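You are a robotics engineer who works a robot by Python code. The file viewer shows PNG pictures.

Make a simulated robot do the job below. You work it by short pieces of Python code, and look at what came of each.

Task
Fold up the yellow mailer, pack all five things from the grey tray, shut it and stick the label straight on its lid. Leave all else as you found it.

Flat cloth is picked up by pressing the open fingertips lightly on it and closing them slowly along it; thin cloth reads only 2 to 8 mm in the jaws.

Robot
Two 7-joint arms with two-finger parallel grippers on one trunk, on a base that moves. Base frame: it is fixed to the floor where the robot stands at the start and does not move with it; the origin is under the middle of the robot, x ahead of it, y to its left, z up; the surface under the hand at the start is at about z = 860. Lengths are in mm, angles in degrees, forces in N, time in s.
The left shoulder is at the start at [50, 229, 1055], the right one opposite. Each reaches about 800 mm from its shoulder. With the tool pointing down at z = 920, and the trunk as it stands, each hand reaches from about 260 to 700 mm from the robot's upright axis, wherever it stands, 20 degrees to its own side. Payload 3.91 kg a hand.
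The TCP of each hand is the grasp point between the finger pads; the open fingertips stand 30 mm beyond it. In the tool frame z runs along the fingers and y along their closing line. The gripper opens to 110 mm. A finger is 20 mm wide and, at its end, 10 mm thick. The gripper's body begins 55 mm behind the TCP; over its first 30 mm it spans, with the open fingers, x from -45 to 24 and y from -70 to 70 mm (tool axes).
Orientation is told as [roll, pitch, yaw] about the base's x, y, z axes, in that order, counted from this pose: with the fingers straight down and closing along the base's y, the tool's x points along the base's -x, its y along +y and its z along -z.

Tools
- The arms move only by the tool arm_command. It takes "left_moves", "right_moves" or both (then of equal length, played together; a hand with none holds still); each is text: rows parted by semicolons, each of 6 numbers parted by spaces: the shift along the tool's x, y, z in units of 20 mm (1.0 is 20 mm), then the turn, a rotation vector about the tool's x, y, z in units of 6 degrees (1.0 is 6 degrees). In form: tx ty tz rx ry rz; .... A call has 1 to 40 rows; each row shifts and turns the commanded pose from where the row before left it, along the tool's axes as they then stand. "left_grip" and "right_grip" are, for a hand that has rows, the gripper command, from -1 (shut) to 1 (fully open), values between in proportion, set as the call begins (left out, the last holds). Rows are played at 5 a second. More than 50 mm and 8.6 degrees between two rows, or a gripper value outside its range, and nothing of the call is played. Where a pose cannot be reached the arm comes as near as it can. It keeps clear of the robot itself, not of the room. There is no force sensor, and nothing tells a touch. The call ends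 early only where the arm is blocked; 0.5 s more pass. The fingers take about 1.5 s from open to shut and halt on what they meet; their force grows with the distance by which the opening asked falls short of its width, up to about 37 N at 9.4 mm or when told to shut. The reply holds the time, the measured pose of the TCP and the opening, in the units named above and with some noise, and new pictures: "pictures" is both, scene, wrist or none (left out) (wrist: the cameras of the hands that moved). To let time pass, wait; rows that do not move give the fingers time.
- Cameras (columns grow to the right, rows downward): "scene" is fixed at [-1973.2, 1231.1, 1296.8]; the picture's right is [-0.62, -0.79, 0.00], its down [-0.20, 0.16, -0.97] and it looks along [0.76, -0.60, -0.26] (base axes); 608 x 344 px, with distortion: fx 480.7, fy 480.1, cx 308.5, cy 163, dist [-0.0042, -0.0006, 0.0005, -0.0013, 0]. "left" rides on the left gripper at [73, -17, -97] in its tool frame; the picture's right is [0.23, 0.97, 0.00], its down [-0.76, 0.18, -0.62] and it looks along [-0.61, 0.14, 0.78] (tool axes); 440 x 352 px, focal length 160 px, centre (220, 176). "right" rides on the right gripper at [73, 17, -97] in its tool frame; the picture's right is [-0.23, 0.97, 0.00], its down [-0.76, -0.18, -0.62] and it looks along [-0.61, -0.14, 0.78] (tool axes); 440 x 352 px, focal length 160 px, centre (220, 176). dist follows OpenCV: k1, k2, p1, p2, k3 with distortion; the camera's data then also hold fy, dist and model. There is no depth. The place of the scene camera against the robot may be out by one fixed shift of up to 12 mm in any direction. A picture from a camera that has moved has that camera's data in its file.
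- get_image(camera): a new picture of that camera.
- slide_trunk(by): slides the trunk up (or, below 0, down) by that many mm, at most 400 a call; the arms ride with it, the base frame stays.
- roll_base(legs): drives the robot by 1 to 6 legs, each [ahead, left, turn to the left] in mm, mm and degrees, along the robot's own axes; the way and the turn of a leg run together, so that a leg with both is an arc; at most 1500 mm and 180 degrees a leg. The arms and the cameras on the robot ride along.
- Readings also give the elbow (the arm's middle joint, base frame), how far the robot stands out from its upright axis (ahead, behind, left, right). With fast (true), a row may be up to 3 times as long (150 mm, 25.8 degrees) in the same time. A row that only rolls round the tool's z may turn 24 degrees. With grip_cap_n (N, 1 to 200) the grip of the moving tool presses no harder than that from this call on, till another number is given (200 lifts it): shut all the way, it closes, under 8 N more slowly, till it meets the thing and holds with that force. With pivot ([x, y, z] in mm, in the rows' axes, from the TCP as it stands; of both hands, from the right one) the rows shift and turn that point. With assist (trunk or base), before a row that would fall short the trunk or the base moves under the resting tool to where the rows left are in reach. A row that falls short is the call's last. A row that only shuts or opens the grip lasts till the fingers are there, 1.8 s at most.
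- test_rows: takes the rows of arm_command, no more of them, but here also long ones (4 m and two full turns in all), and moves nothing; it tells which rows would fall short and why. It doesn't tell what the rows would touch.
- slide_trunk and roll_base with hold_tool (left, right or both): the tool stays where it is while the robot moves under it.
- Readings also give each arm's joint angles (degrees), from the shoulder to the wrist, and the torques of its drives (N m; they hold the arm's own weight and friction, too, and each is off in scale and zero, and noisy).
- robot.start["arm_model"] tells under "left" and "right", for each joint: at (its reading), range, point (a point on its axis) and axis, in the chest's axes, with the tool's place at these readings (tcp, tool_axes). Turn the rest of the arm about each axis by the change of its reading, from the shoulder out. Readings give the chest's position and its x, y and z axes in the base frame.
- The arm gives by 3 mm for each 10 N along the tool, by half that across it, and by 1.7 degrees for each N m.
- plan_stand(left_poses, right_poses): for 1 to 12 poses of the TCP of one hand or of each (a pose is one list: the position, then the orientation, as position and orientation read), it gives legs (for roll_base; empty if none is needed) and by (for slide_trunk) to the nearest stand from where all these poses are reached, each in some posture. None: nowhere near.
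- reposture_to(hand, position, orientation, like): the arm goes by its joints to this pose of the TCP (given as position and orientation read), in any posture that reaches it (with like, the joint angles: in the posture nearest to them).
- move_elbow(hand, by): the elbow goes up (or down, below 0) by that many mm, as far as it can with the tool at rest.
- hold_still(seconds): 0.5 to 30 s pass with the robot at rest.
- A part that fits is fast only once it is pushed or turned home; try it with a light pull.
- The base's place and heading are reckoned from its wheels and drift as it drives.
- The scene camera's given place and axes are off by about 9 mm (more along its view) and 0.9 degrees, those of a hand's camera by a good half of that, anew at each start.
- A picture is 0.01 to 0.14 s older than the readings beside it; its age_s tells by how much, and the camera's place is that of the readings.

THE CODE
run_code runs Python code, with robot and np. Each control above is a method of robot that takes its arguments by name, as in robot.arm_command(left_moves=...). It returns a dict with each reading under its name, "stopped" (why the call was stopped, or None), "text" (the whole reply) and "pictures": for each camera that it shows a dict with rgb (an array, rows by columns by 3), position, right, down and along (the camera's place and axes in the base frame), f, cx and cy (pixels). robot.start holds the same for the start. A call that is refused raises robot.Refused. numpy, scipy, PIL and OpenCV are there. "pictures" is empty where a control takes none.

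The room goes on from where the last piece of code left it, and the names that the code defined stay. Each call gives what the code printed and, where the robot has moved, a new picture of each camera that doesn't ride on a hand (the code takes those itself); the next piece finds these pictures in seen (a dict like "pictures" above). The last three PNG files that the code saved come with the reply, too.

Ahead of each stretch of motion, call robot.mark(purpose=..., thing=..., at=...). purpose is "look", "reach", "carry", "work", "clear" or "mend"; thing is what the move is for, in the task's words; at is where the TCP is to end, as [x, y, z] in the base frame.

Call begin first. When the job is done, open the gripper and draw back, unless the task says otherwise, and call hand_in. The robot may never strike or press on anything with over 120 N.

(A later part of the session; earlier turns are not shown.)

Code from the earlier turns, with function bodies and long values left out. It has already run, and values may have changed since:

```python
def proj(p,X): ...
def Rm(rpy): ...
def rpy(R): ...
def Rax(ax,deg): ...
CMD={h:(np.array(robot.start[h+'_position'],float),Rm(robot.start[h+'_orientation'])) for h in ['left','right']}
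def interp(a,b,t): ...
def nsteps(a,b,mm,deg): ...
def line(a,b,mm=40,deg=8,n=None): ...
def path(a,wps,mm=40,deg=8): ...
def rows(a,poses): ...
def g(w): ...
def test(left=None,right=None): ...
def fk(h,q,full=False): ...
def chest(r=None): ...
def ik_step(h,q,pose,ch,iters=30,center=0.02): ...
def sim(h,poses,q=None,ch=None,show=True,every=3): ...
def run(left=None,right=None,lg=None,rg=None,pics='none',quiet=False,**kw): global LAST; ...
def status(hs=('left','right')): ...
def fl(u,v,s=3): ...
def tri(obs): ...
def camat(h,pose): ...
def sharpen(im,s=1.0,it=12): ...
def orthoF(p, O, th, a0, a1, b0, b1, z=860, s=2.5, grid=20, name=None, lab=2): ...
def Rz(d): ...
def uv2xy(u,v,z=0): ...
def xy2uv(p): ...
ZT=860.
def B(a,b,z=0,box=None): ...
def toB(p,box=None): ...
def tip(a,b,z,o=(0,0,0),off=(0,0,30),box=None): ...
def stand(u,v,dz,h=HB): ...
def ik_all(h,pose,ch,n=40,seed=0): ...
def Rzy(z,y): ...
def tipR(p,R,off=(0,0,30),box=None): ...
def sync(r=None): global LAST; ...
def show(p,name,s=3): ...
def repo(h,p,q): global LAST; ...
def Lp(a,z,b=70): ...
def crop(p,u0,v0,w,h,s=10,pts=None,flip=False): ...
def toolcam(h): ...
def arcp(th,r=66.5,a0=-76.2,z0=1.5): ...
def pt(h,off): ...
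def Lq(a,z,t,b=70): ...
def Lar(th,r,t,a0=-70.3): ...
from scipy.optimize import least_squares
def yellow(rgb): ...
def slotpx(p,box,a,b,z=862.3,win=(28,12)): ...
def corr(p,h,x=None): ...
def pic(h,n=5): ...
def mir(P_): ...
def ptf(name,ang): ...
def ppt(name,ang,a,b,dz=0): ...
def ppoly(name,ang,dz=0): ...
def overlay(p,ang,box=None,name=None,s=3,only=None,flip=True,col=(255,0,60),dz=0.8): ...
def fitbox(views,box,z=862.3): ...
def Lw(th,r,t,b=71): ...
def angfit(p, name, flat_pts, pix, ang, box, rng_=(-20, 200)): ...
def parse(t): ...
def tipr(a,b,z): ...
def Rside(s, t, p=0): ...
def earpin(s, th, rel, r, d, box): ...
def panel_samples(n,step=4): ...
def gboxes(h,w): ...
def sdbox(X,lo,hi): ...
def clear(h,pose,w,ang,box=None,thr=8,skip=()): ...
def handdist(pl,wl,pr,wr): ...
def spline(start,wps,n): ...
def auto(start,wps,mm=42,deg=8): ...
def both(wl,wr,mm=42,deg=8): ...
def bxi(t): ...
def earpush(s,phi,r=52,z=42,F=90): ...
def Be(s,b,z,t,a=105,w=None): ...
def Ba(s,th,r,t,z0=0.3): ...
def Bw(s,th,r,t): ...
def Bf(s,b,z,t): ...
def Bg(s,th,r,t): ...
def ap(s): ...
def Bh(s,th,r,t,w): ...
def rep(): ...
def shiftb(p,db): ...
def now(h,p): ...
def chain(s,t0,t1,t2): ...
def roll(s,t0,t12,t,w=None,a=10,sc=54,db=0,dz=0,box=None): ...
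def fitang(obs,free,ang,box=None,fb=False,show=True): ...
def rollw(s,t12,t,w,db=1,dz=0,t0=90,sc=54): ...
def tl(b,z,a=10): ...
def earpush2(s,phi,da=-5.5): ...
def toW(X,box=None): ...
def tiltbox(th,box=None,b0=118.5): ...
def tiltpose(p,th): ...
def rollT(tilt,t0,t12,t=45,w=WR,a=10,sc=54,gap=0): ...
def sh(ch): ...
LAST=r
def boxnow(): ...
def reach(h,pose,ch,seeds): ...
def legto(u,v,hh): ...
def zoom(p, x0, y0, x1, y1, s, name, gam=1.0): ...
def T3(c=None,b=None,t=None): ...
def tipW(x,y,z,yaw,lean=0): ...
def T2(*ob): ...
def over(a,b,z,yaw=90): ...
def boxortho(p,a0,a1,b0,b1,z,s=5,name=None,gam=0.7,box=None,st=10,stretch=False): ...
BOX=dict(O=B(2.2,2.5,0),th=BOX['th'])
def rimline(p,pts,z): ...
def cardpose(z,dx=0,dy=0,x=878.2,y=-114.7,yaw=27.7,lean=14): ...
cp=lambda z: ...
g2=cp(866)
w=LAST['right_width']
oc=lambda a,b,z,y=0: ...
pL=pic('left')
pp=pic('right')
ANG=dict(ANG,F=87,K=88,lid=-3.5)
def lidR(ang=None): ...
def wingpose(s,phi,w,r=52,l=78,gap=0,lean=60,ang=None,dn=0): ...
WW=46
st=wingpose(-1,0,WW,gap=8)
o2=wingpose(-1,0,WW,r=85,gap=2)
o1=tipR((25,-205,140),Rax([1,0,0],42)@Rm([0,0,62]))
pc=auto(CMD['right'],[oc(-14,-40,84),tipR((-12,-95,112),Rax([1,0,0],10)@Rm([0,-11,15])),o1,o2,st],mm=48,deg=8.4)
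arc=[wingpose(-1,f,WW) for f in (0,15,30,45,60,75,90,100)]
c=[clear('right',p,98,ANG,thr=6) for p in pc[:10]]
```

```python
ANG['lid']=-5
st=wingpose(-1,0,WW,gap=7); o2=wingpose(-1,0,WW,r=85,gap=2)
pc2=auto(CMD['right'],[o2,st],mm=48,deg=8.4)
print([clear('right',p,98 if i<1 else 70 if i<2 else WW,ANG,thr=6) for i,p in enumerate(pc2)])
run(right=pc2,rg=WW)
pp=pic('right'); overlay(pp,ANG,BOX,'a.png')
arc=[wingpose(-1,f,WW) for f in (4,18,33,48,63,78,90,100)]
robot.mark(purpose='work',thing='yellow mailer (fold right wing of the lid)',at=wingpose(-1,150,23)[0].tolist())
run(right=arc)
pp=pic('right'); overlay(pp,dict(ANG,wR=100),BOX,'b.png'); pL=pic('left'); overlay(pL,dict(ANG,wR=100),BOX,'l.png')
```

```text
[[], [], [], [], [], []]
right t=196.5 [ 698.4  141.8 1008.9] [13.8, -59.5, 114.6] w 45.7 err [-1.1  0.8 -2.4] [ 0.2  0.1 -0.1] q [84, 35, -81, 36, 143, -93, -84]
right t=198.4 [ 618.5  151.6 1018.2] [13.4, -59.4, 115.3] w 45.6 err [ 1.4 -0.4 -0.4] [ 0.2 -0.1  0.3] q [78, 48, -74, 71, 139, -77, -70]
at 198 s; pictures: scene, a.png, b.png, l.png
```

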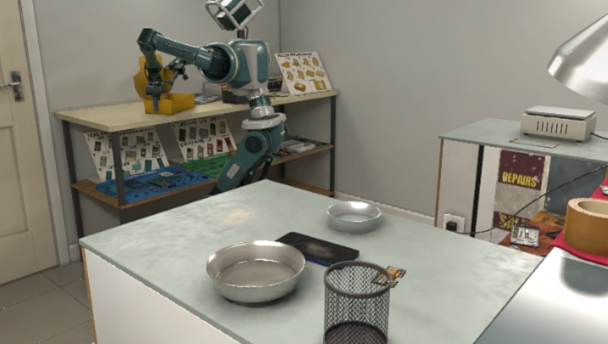

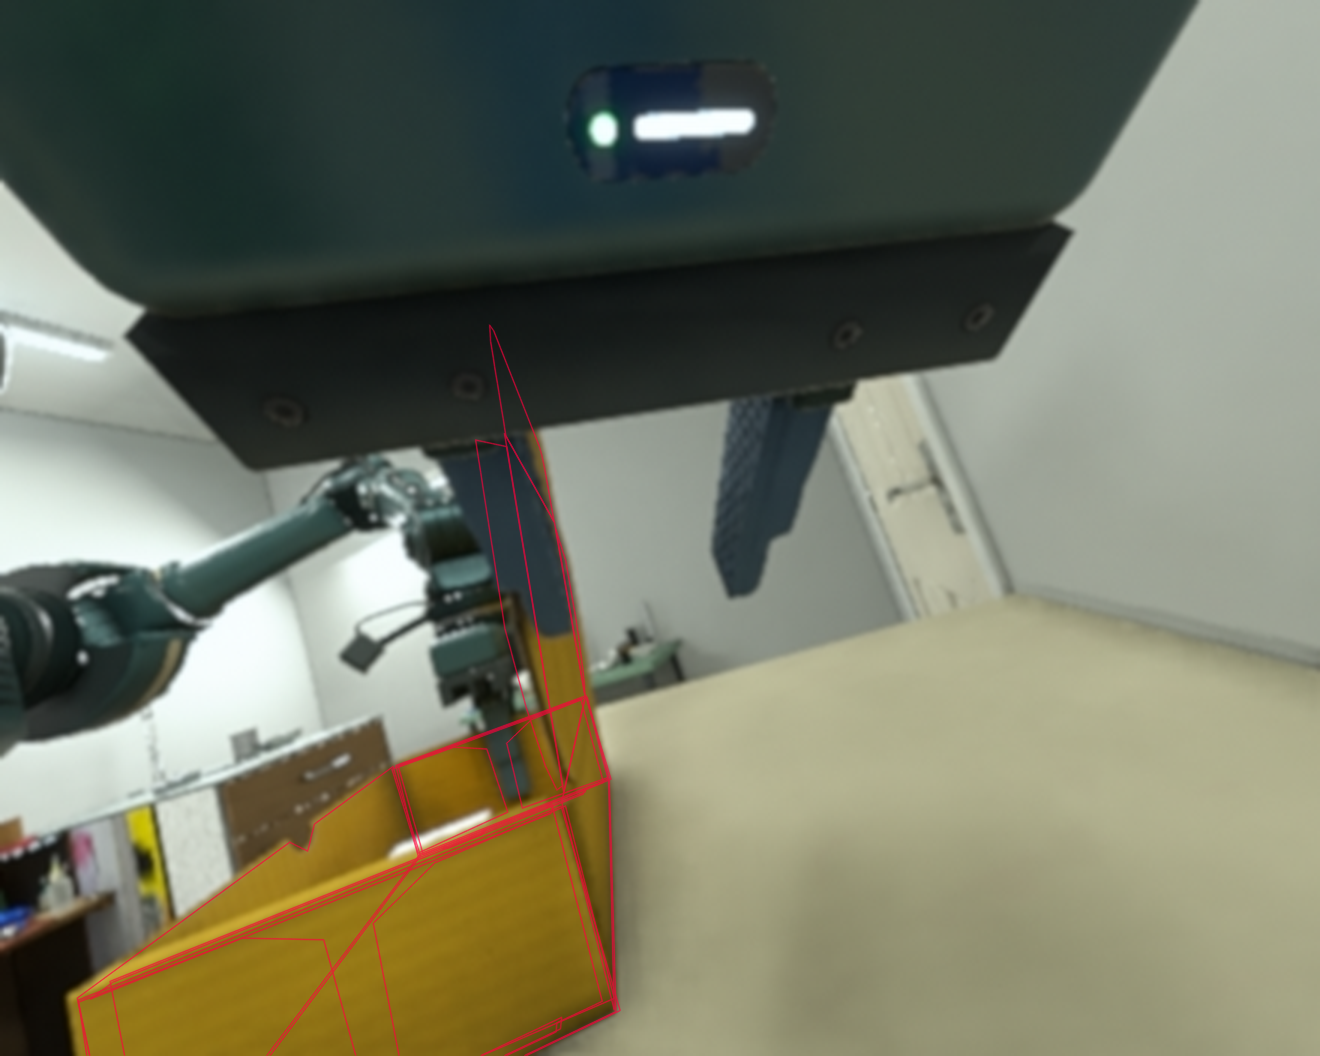

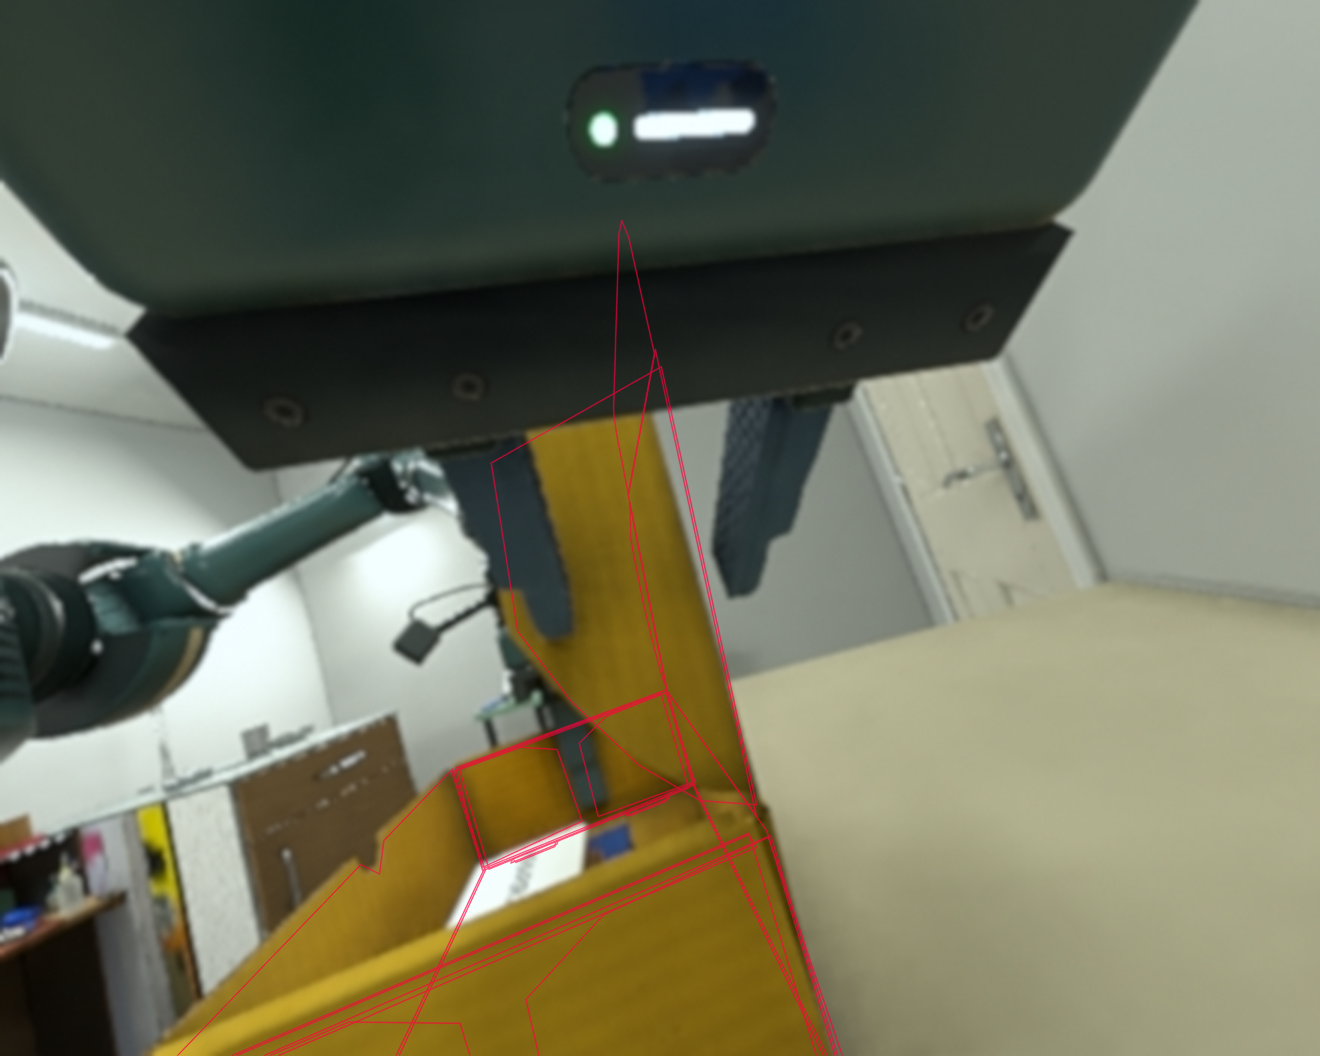

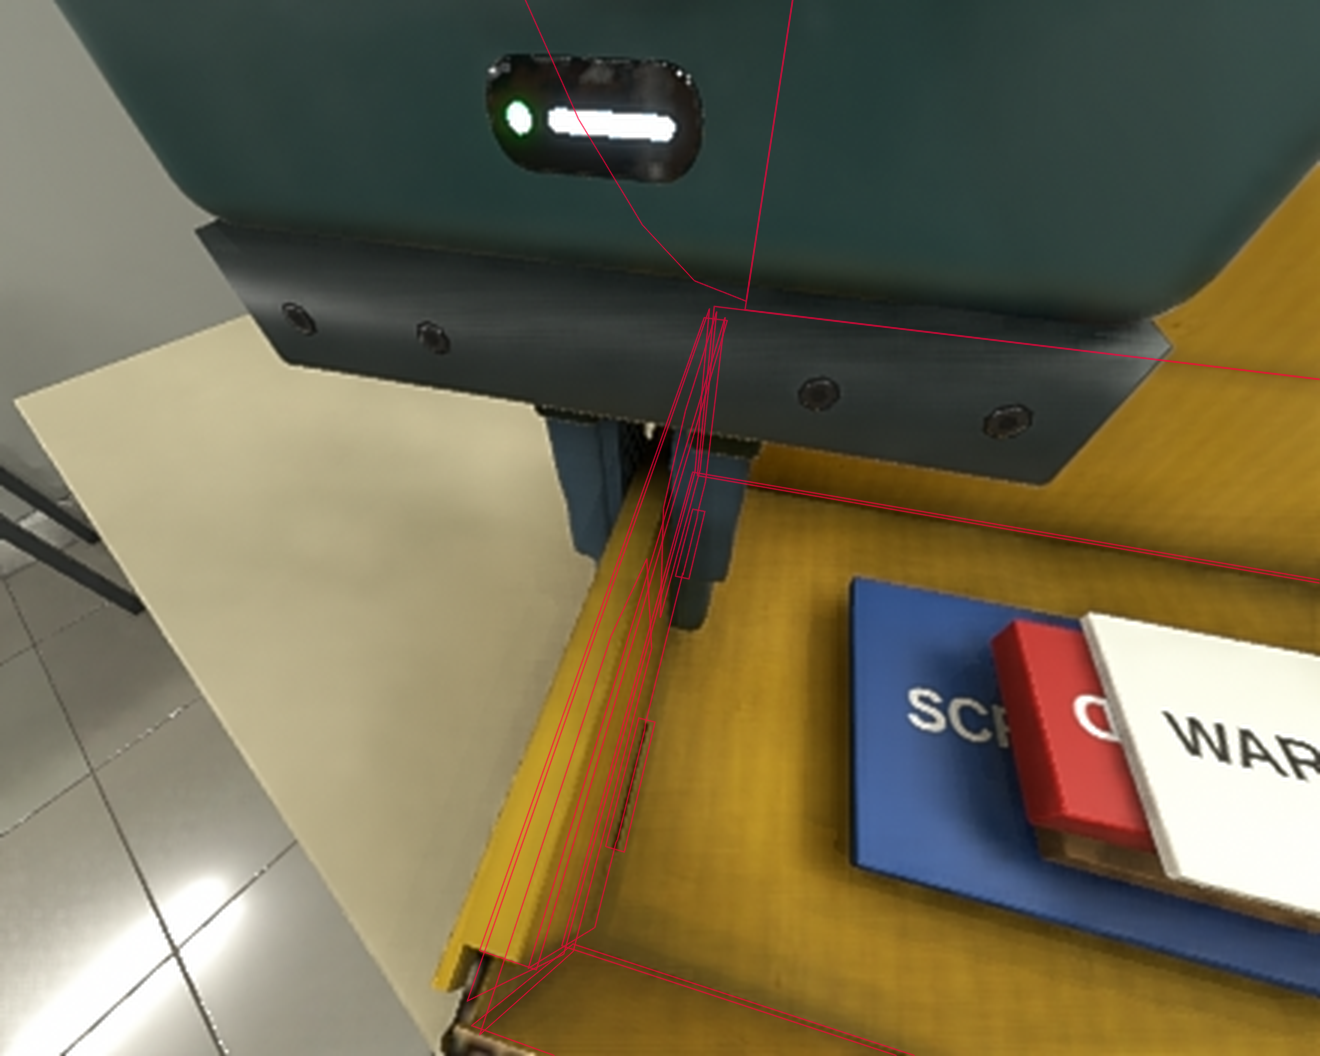

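```python
run(right=[wingpose(-1,114,38),wingpose(-1,126,34),wingpose(-1,133,33)],rg=34,quiet=True)
run(right=[wingpose(-1,143,25),wingpose(-1,151,23)],rg=23)
A=dict(ANG,wR=151)
pp=pic('right'); overlay(pp,A,BOX,'b.png'); show(pp,'a.png')
```

```text
right t=200.2 [ 607.1  180.1 1018.8] [13.9, -59.4, 114.7] w 22.0 err [ 1.1 -1.2  1.2] [0.1 0.1 0.1] q [80, 44, -77, 70, 139, -74, -68]
at 200 s; pictures: scene, b.png, a.png
```

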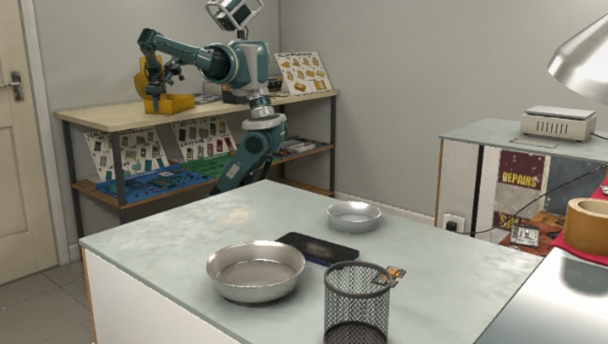

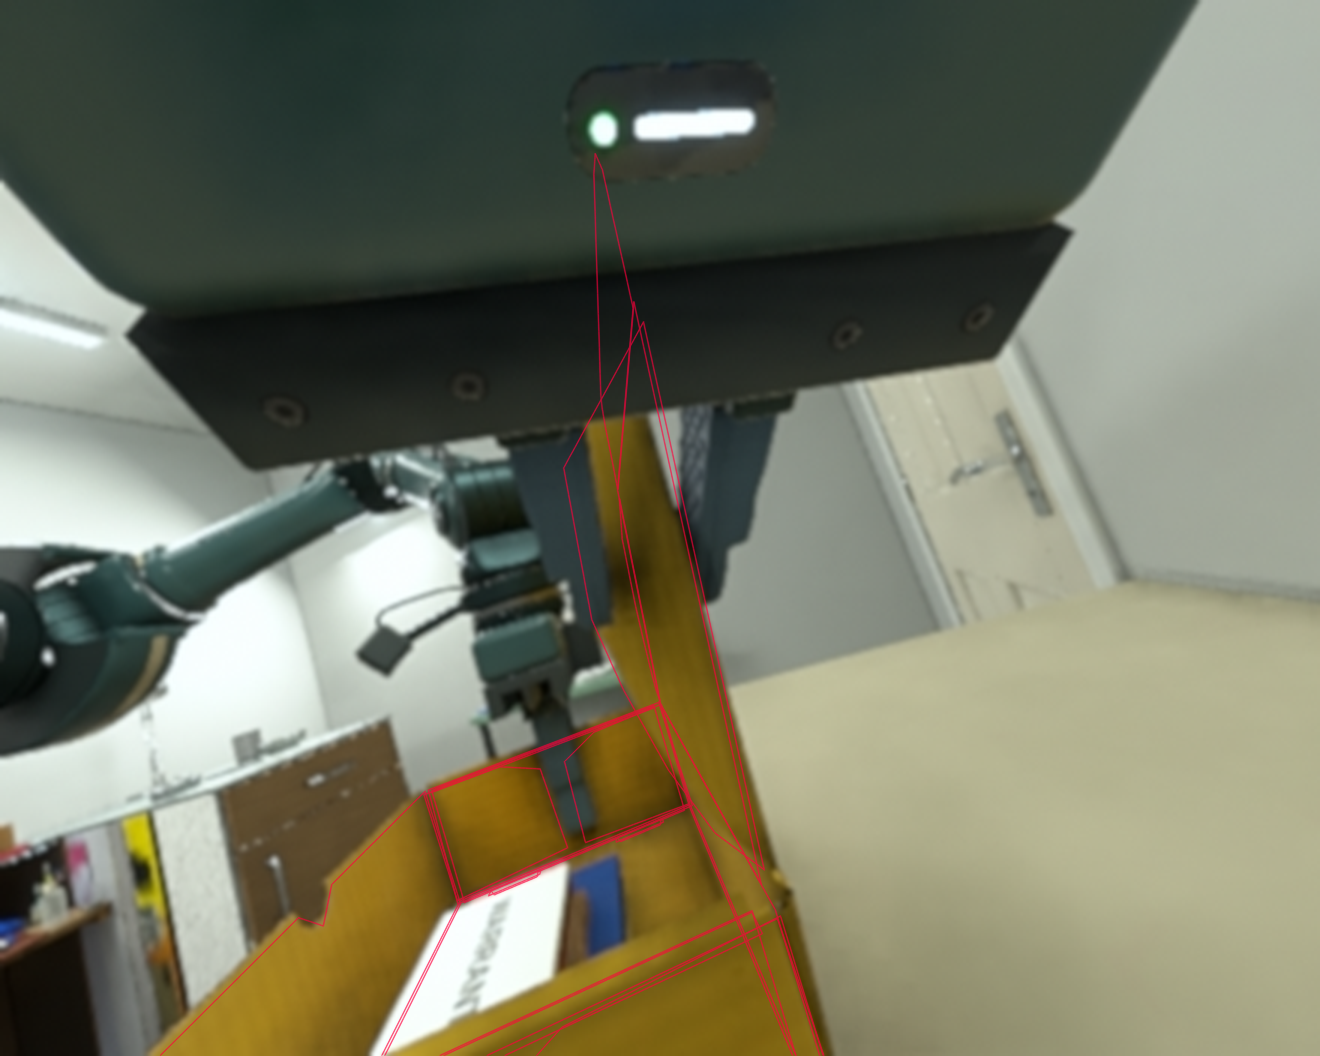

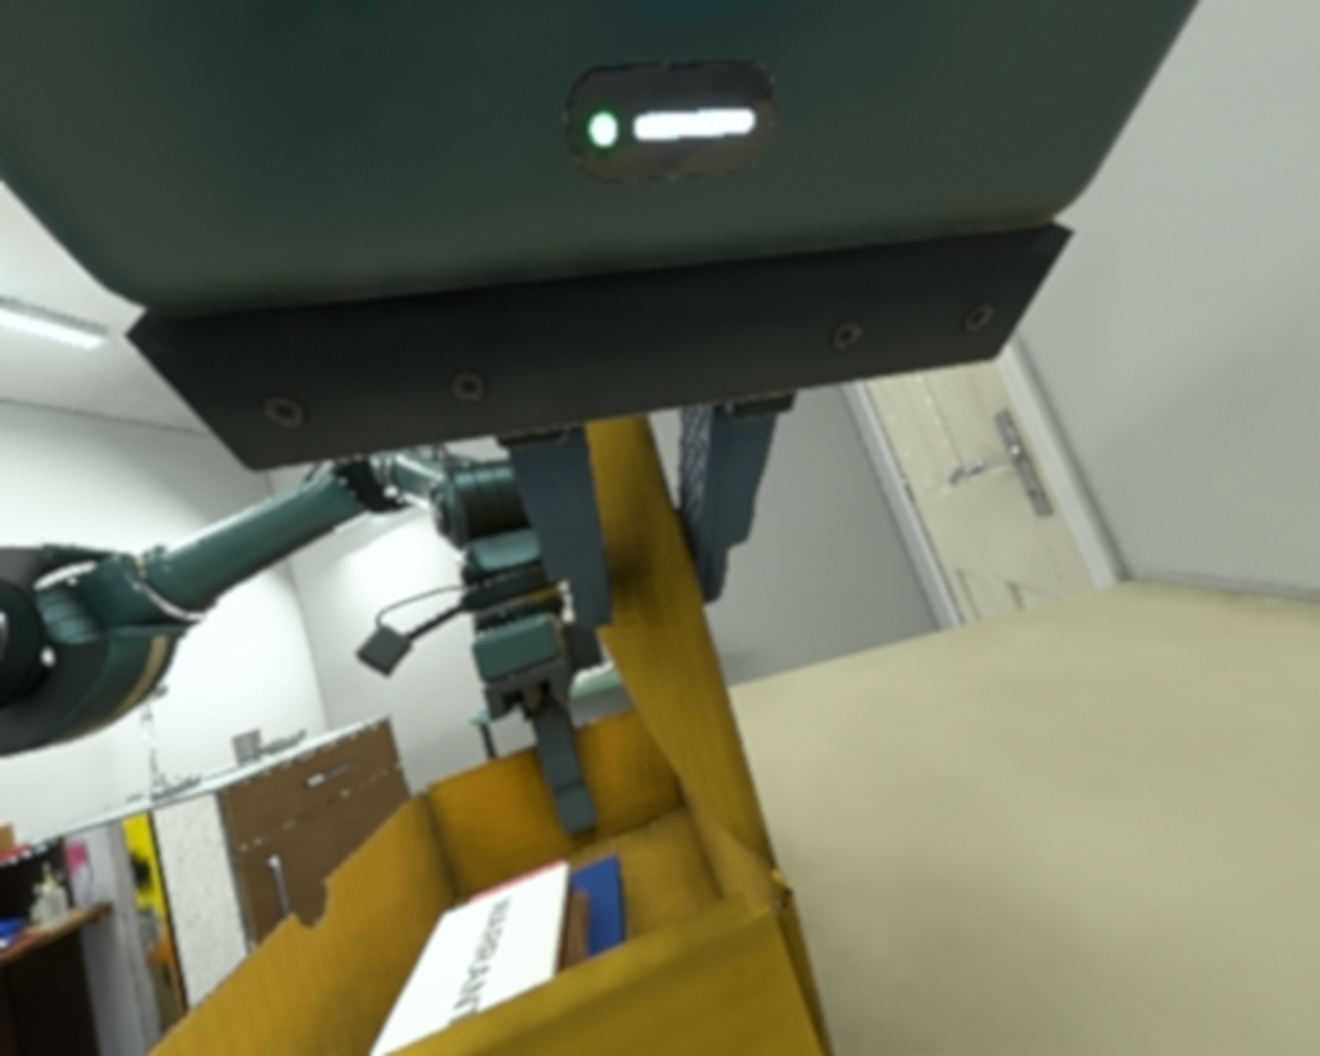

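```python
st=wingpose(1,0,WW,gap=7); o2=wingpose(1,0,WW,r=85,gap=2)
o1=tipR((28,200,135),Rax([1,0,0],-40)@Rm([0,0,-58]))
c0=toB(CMD['left'][0]+CMD['left'][1]@[0,0,30]); print(c0)
pl=auto(CMD['left'],[tip(c0[0]-2,c0[1],62),tipR((0,135,100),Rax([1,0,0],-8)@Rm([0,0,-10])),o1,o2,st],mm=48,deg=8.4)
for i,p in enumerate(pl): print(toB(p[0]+p[1]@[0,0,30]).round(0),clear('left',p,WW,A,thr=7))
arc=[wingpose(1,f,WW) for f in (4,18,33,48,63,78,90,100)]
r=test(left=pl+arc+[wingpose(1,125,36),wingpose(1,150,23)])
print(handdist(wingpose(1,150,23),23,CMD['right'],22))
```

```text
[  8.86673527 113.90611231  16.90022846]
[  8. 113.  48.] []
[  4. 120.  81.] []
[  0. 136. 101.] []
[  3. 146. 109.] []
[  6. 156. 116.] []
[  9. 166. 122.] []
[ 13. 175. 127.] []
[ 18. 184. 131.] []
[ 23. 194. 134.] []
[ 31. 202. 135.] []
[ 51. 208. 136.] []
[ 79. 210. 136.] []
[107. 204. 136.] []
[127. 187. 137.] []
[128. 163. 136.] []
every row is in reach
139.2
at 200 s; pictures: scene
```

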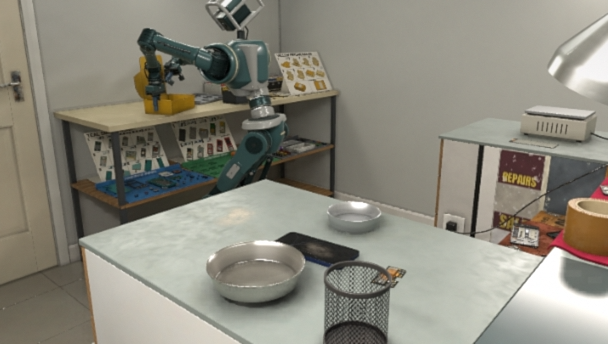

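```python
robot.mark(purpose='clear',thing='yellow mailer (left side wall)',at=CMD['left'][0].tolist())
run(left=[CMD['left']],lg=WW,quiet=True)
robot.mark(purpose='reach',thing='yellow mailer (left wing of the lid)',at=st[0].tolist())
run(left=pl)
pL=pic('left'); overlay(pL,A,BOX,'l.png'); pp=pic('right'); overlay(pp,A,BOX,'b.png')
```

```text
left t=205.0 [ 475.   442.7 1011.9] [-13.8, -59.3, -41.9] w 45.7 err [ 0.3 -0.9  0.6] [-0.  -0.  -0.4] q [82, 32, -80, 53, 140, -77, -73]
at 205 s; pictures: scene, l.png, b.png
```

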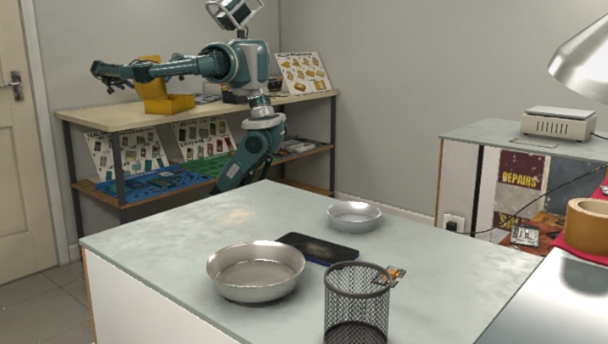

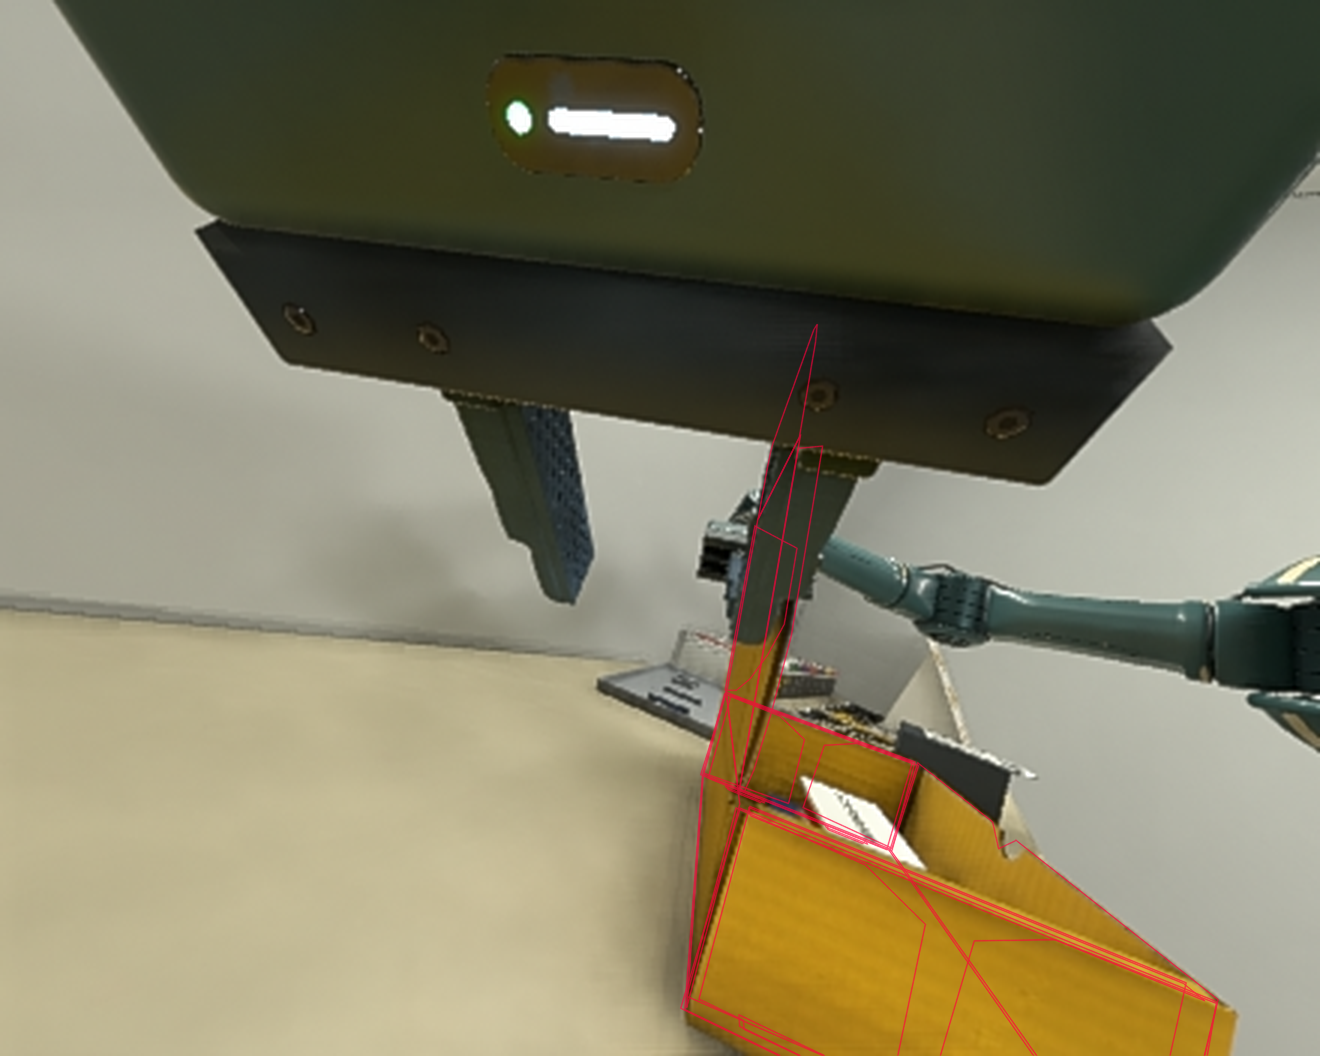

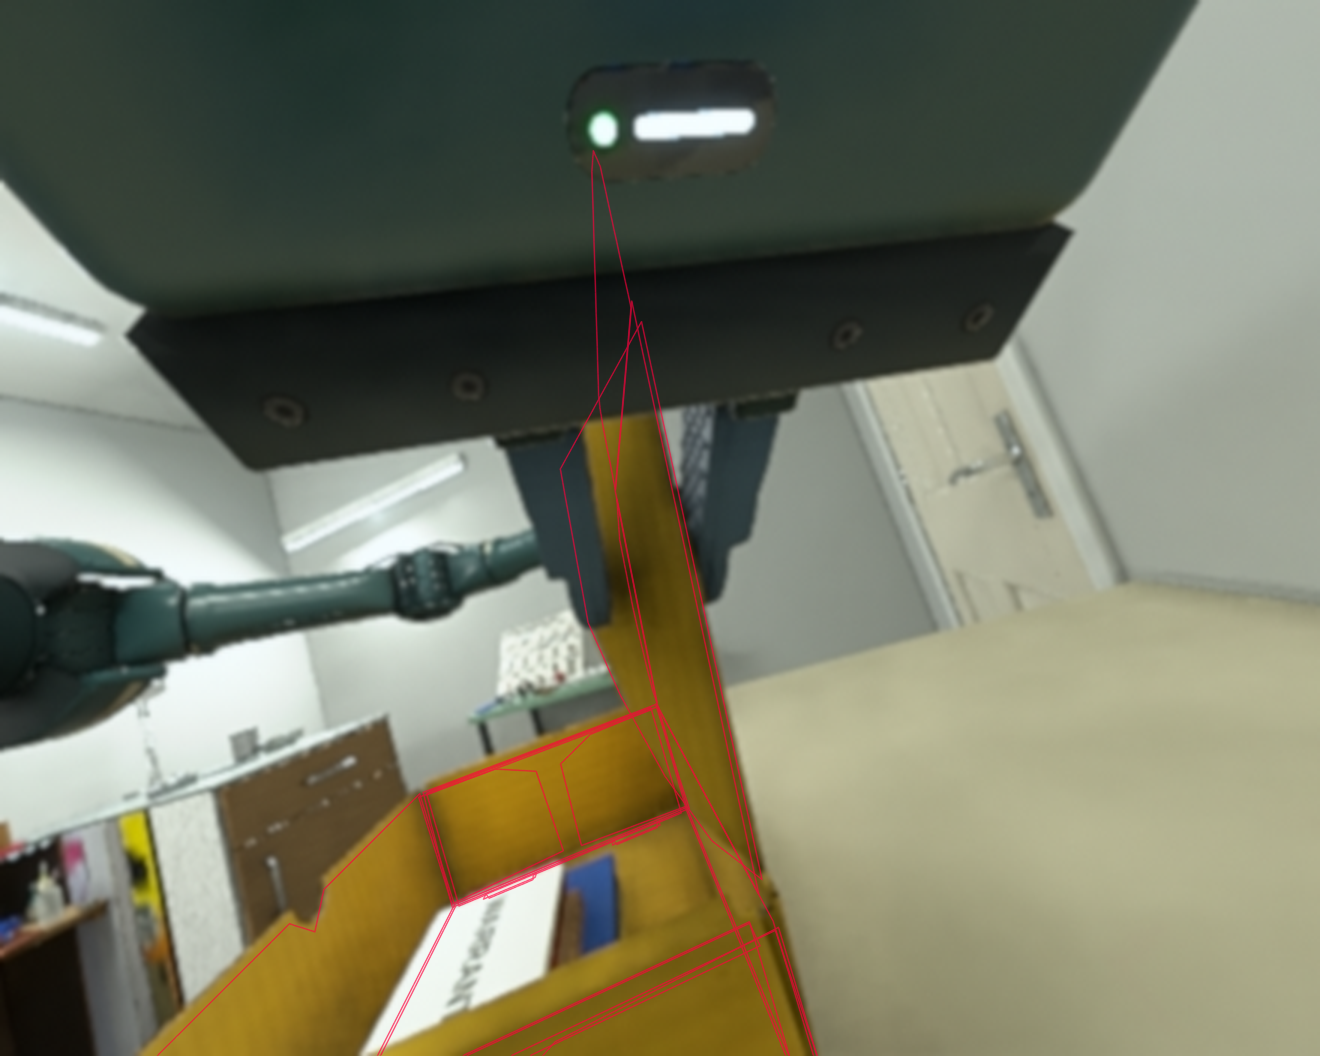

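```python
robot.mark(purpose='work',thing='yellow mailer (fold left wing of the lid)',at=wingpose(1,150,23)[0].tolist())
run(left=arc)
A2=dict(A,wL=100)
pL=pic('left'); overlay(pL,A2,BOX,'l.png'); pp=pic('right'); overlay(pp,A2,BOX,'b.png')
```

```text
left t=207.6 [ 462.8  361.  1017.8] [-13.8, -59.3, -41.8] w 45.5 err [ 1.3 -0.6 -0.8] [-0.  -0.  -0.3] q [82, 39, -81, 78, 137, -62, -61]
at 208 s; pictures: scene, l.png, b.png
```

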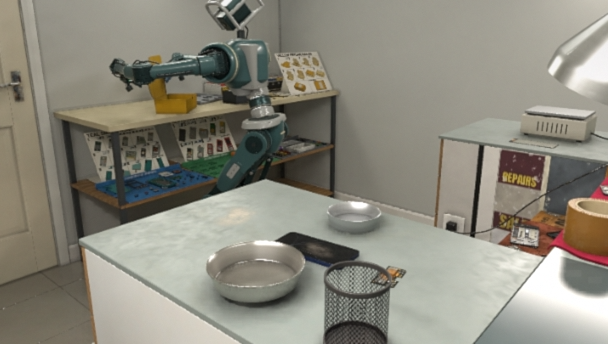

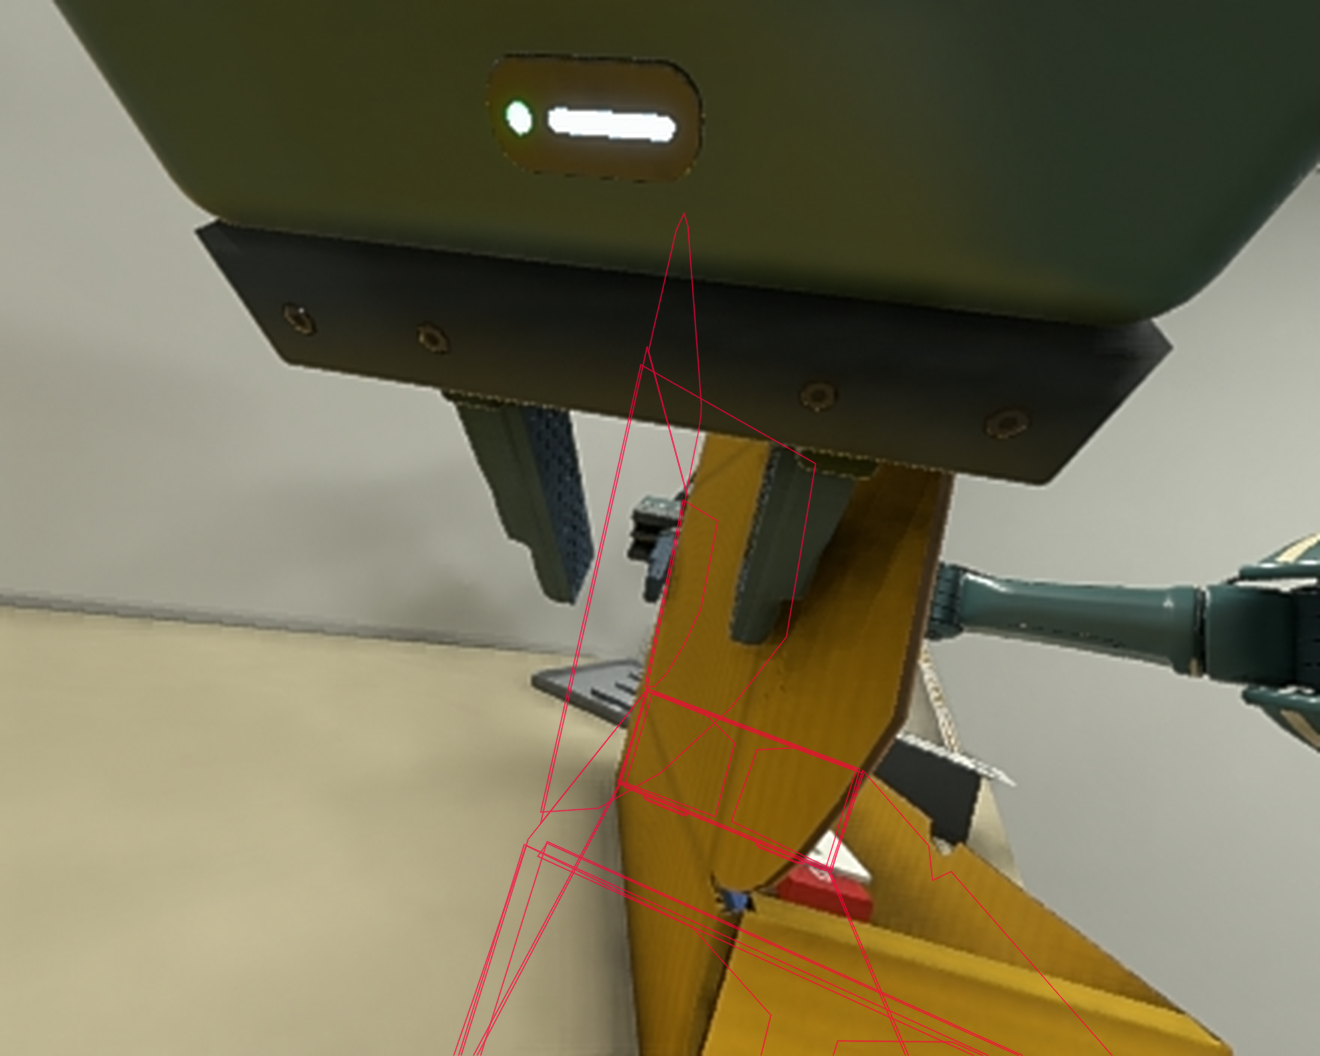

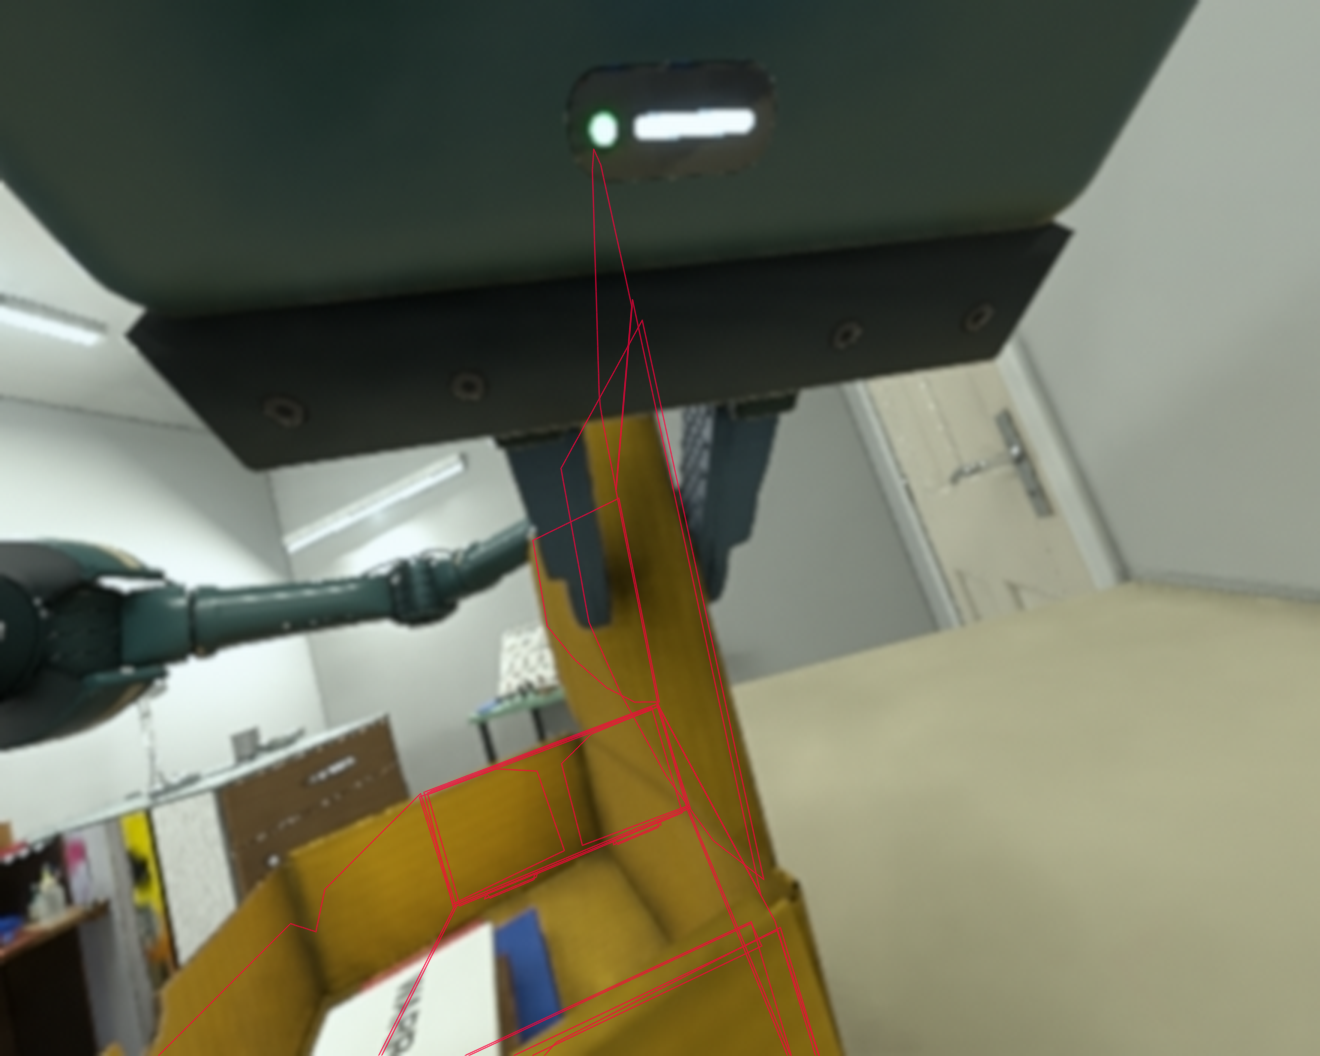

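```python
pL_m,pR_m=pL,pp
def fitpts(obs,box,extra={},ang=None,verbose=True):
    # obs: (pic,(u,v flipped x3),panel,(a,b,dz))
    ang=ang or ANG; ks=list(extra)
    def mk(x): return dict(O=np.array([x[0],x[1],ZT]),th=x[2]),dict(ang,**dict(zip(ks,x[3:])))
    def r(x):
        bx,an=mk(x); return np.concatenate([proj(p,toW(ppt(n,an,*q),bx))[0]-fl(*uv) for p,uv,n,q in obs])
    s=least_squares(r,[*box['O'][:2],box['th'],*extra.values()],loss='soft_l1')
    bx,an=mk(s.x)
    if verbose: print('fit',s.x.round(1),'rel',toB(bx['O']).round(1),round(bx['th']-BOX['th'],1),'res',s.fun.round(1))
    return bx,an
obs=[(pp,(325,995),'base',(-74.8,109,1.4)),(pp,(608,846),'base',(74.8,109,1.4)),(pp,(288,853),'base',(-77,110,70)),(pp,(577,737),'base',(76,110,70)),
     (pL,(745,912),'base',(77.5,120,69)),(pL,(618,775),'base',(77.5,-118,-1.3)),(pL,(945,855),'F',(-136,0,0)),(pp,(797,883),'base',(79,-116,69))]
bx,an=fitpts(obs,BOX)
A3=dict(ANG,wR=140,wL=35,lid=-3)
overlay(pL,A3,bx,'l.png'); overlay(pp,A3,bx,'b.png')
print(xy2uv(bx['O']),[xy2uv(B(a,b,0,bx)).round(0) for a,b in ((-78,119),(-78,-119),(78,-119))])
```

```text
fit [474.9 188.1  52.6] rel [-22.1 -16.8   0. ] 16.0 res [ -0.6  -3.2   0.8  -0.3  -1.1  -3.6   0.8   0.1   1.7 -14.    4.3  -3.3
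   2.    0.3   0.5  -1.4]
[502.43518923  92.25025885 860.        ] [array([365., 130., 860.]), array([523., -49., 860.]), array([640.,  55., 860.])]
at 208 s; pictures: l.png, b.png
```

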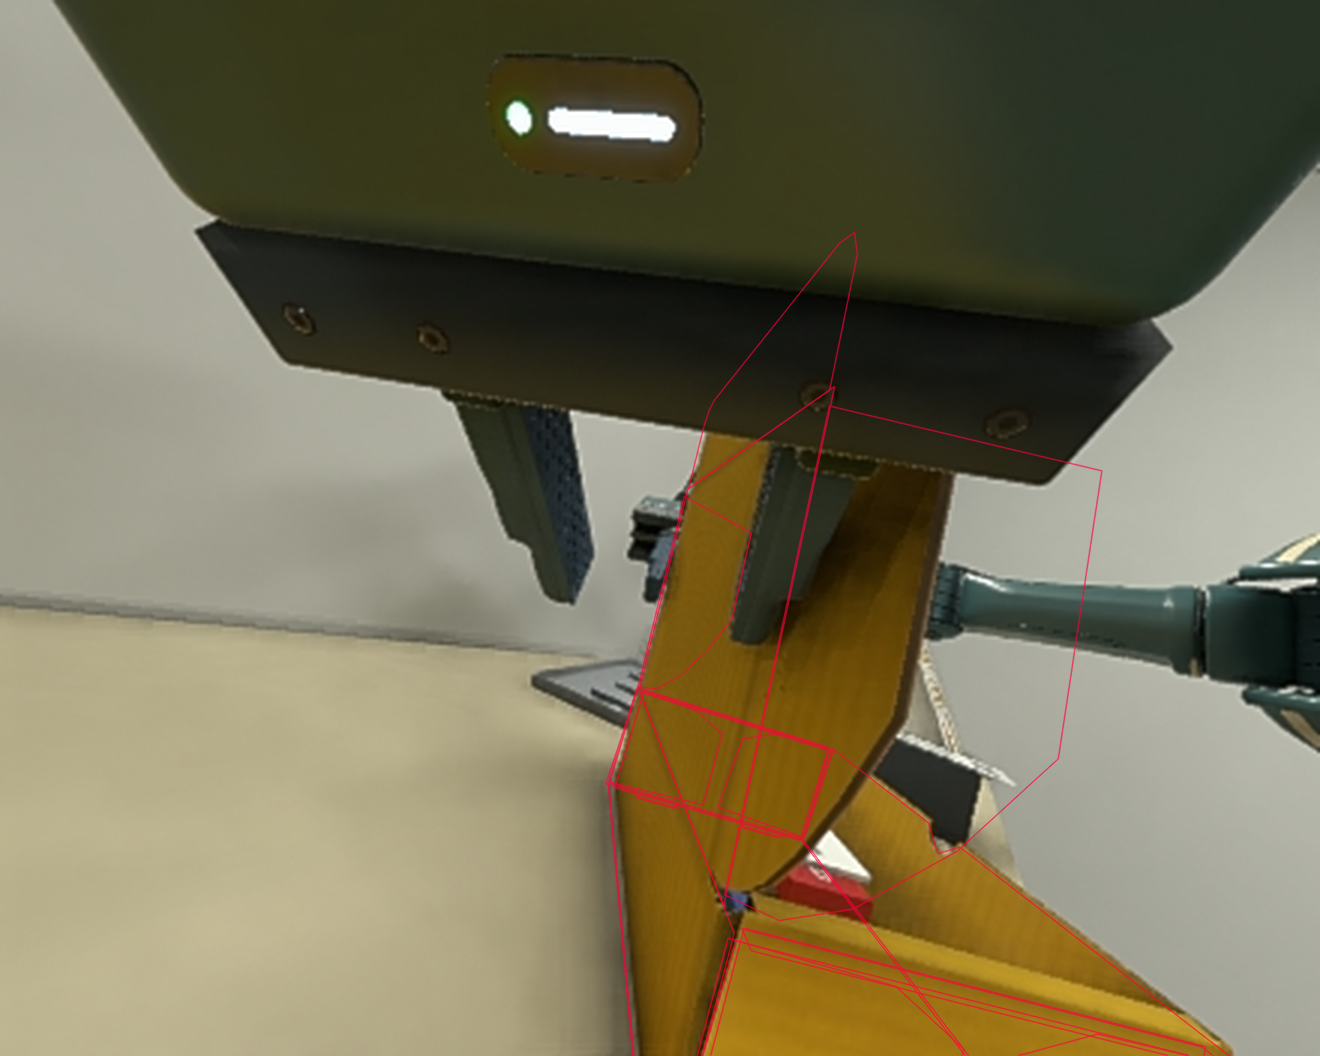

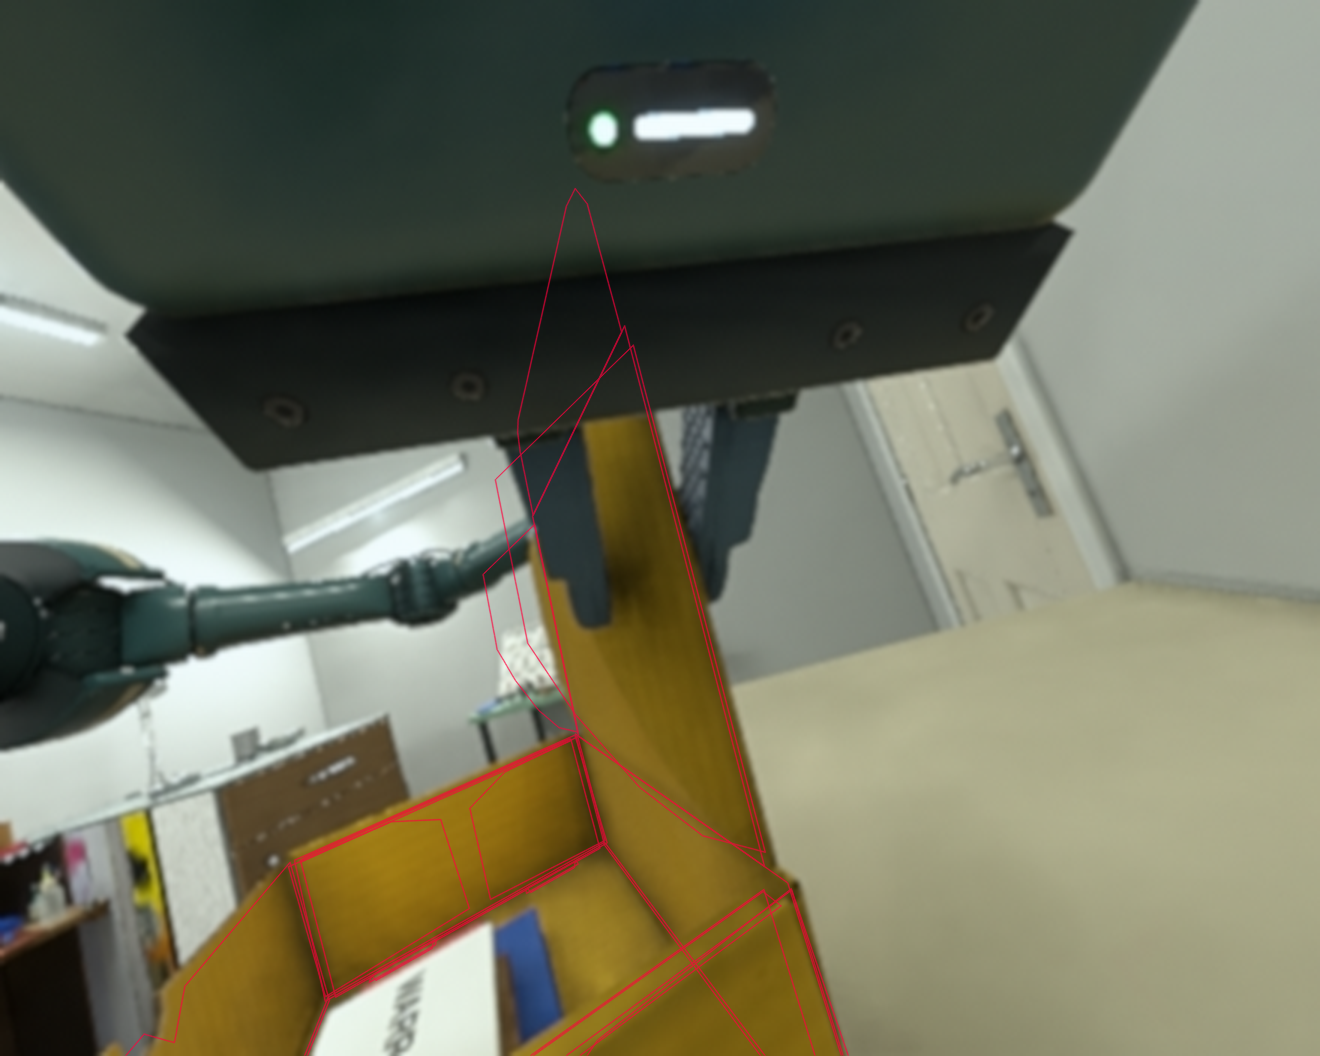

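```python
BOX1=dict(BOX); BOXr=dict(bx); BOX2=dict(O=np.array([476.,189.,860.]),th=36.6)
A3=dict(ANG,wR=100,wL=12,lid=-4)
def RO(s,lean,p=0): return Rax([0,1,0],p)@Rax([1,0,0],-s*lean)@Rm([0,0,-90*s])   # closing along a, leaning outward
def fw(z,b=-72,box=None,a=-79.5): return tipR((a,b-(z-44)*np.tan(np.radians(30)),z),RO(-1,30,-3),box=box or BOXr)
rev=[wingpose(-1,f,w) for f,w in ((137,30),(118,40),(98,46))]
w1=tipR((35,-135,135),RO(-1,56,4),box=BOX1)
pre=fw(92)
prr=rev+auto(rev[-1],[w1,pre],mm=45,deg=8)
def tuckpin(th,b=89,box=None,ang=None,d=27):
    ang=ang or ANG; return tipR(ppt('T',dict(ang,T=th),294+d,b,0),lidR(ang)@Rax([0,1,0],-th)@RO(1,90),box=box or BOX2)
park=tuckpin(0,148)
pl=auto(CMD['left'],[tipR((78,128,180),RO(1,72,7),box=BOX1),park],mm=45,deg=8)
for p in prr+[fw(65),fw(44)]: print(toB(p[0]+p[1]@[0,0,30],BOXr).round(0),clear('right',p,46,A3,BOXr,thr=5))
for p in pl: print(toB(p[0]+p[1]@[0,0,30],BOXr).round(0),clear('left',p,30,A3,BOXr,thr=5))
tw=[tuckpin(0,120),tuckpin(0)]+[tuckpin(t) for t in range(8,113,8)]
_=test(left=pl+tw,right=prr+[fw(65),fw(44)])
```

```text
[ 74. -88. 143.] [('wR', 'f+0', -1.7), ('wR', 'f+1', -4.4)]
[ 67. -98. 144.] [('lid', 'f-0', 2.6), ('wR', 'f+0', -3.5), ('wR', 'f+1', 4.0), ('wR', 'f-0', 2.6)]
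[  63. -111.  144.] [('wR', 'f+0', 1.0)]
[  36. -125.  139.] []
[   8. -131.  130.] []
[ -19. -131.  120.] []
[ -45. -124.  109.] []
[ -69. -110.   98.] []
[ -79. -100.   92.] []
[-79. -84.  65.] []
[-80. -72.  44.] []
[129. 103. 158.] []
[136. 112. 180.] []
[137. 113. 205.] []
[138. 114. 231.] []
[138. 115. 245.] []
every row is in reach
at 208 s; pictures: scene
```

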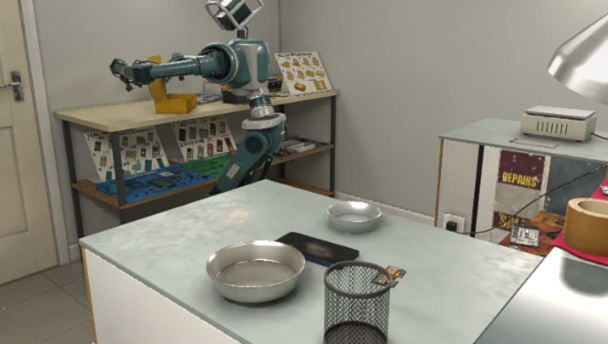

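```python
robot.mark(purpose='mend',thing='yellow mailer (hold its front wall to turn it back)',at=fw(44)[0].tolist())
run(left=pl,right=prr,lg=30,rg=46)
pL=pic('left'); pp=pic('right'); overlay(pL,A3,BOXr,'l.png'); overlay(pp,A3,BOXr,'b.png')
```

```text
left t=210.1 [ 448.5  391.8 1105.6] [-88.9, -82.7, 35.2] w 29.7 err [-1.6  0.3  0.6] [-0.1  0.3 -0.3] q [64, 40, -52, 77, 148, -63, -67]
right t=210.1 [516.9  52.7 977.3] [-3.6, -29.9, 144.7] w 45.9 err [-0.  -1.5 -0.6] [ 0.1 -0.1  0.3] q [83, 65, -81, 111, 113, -77, -64]
at 210 s; pictures: scene, l.png, b.png
```

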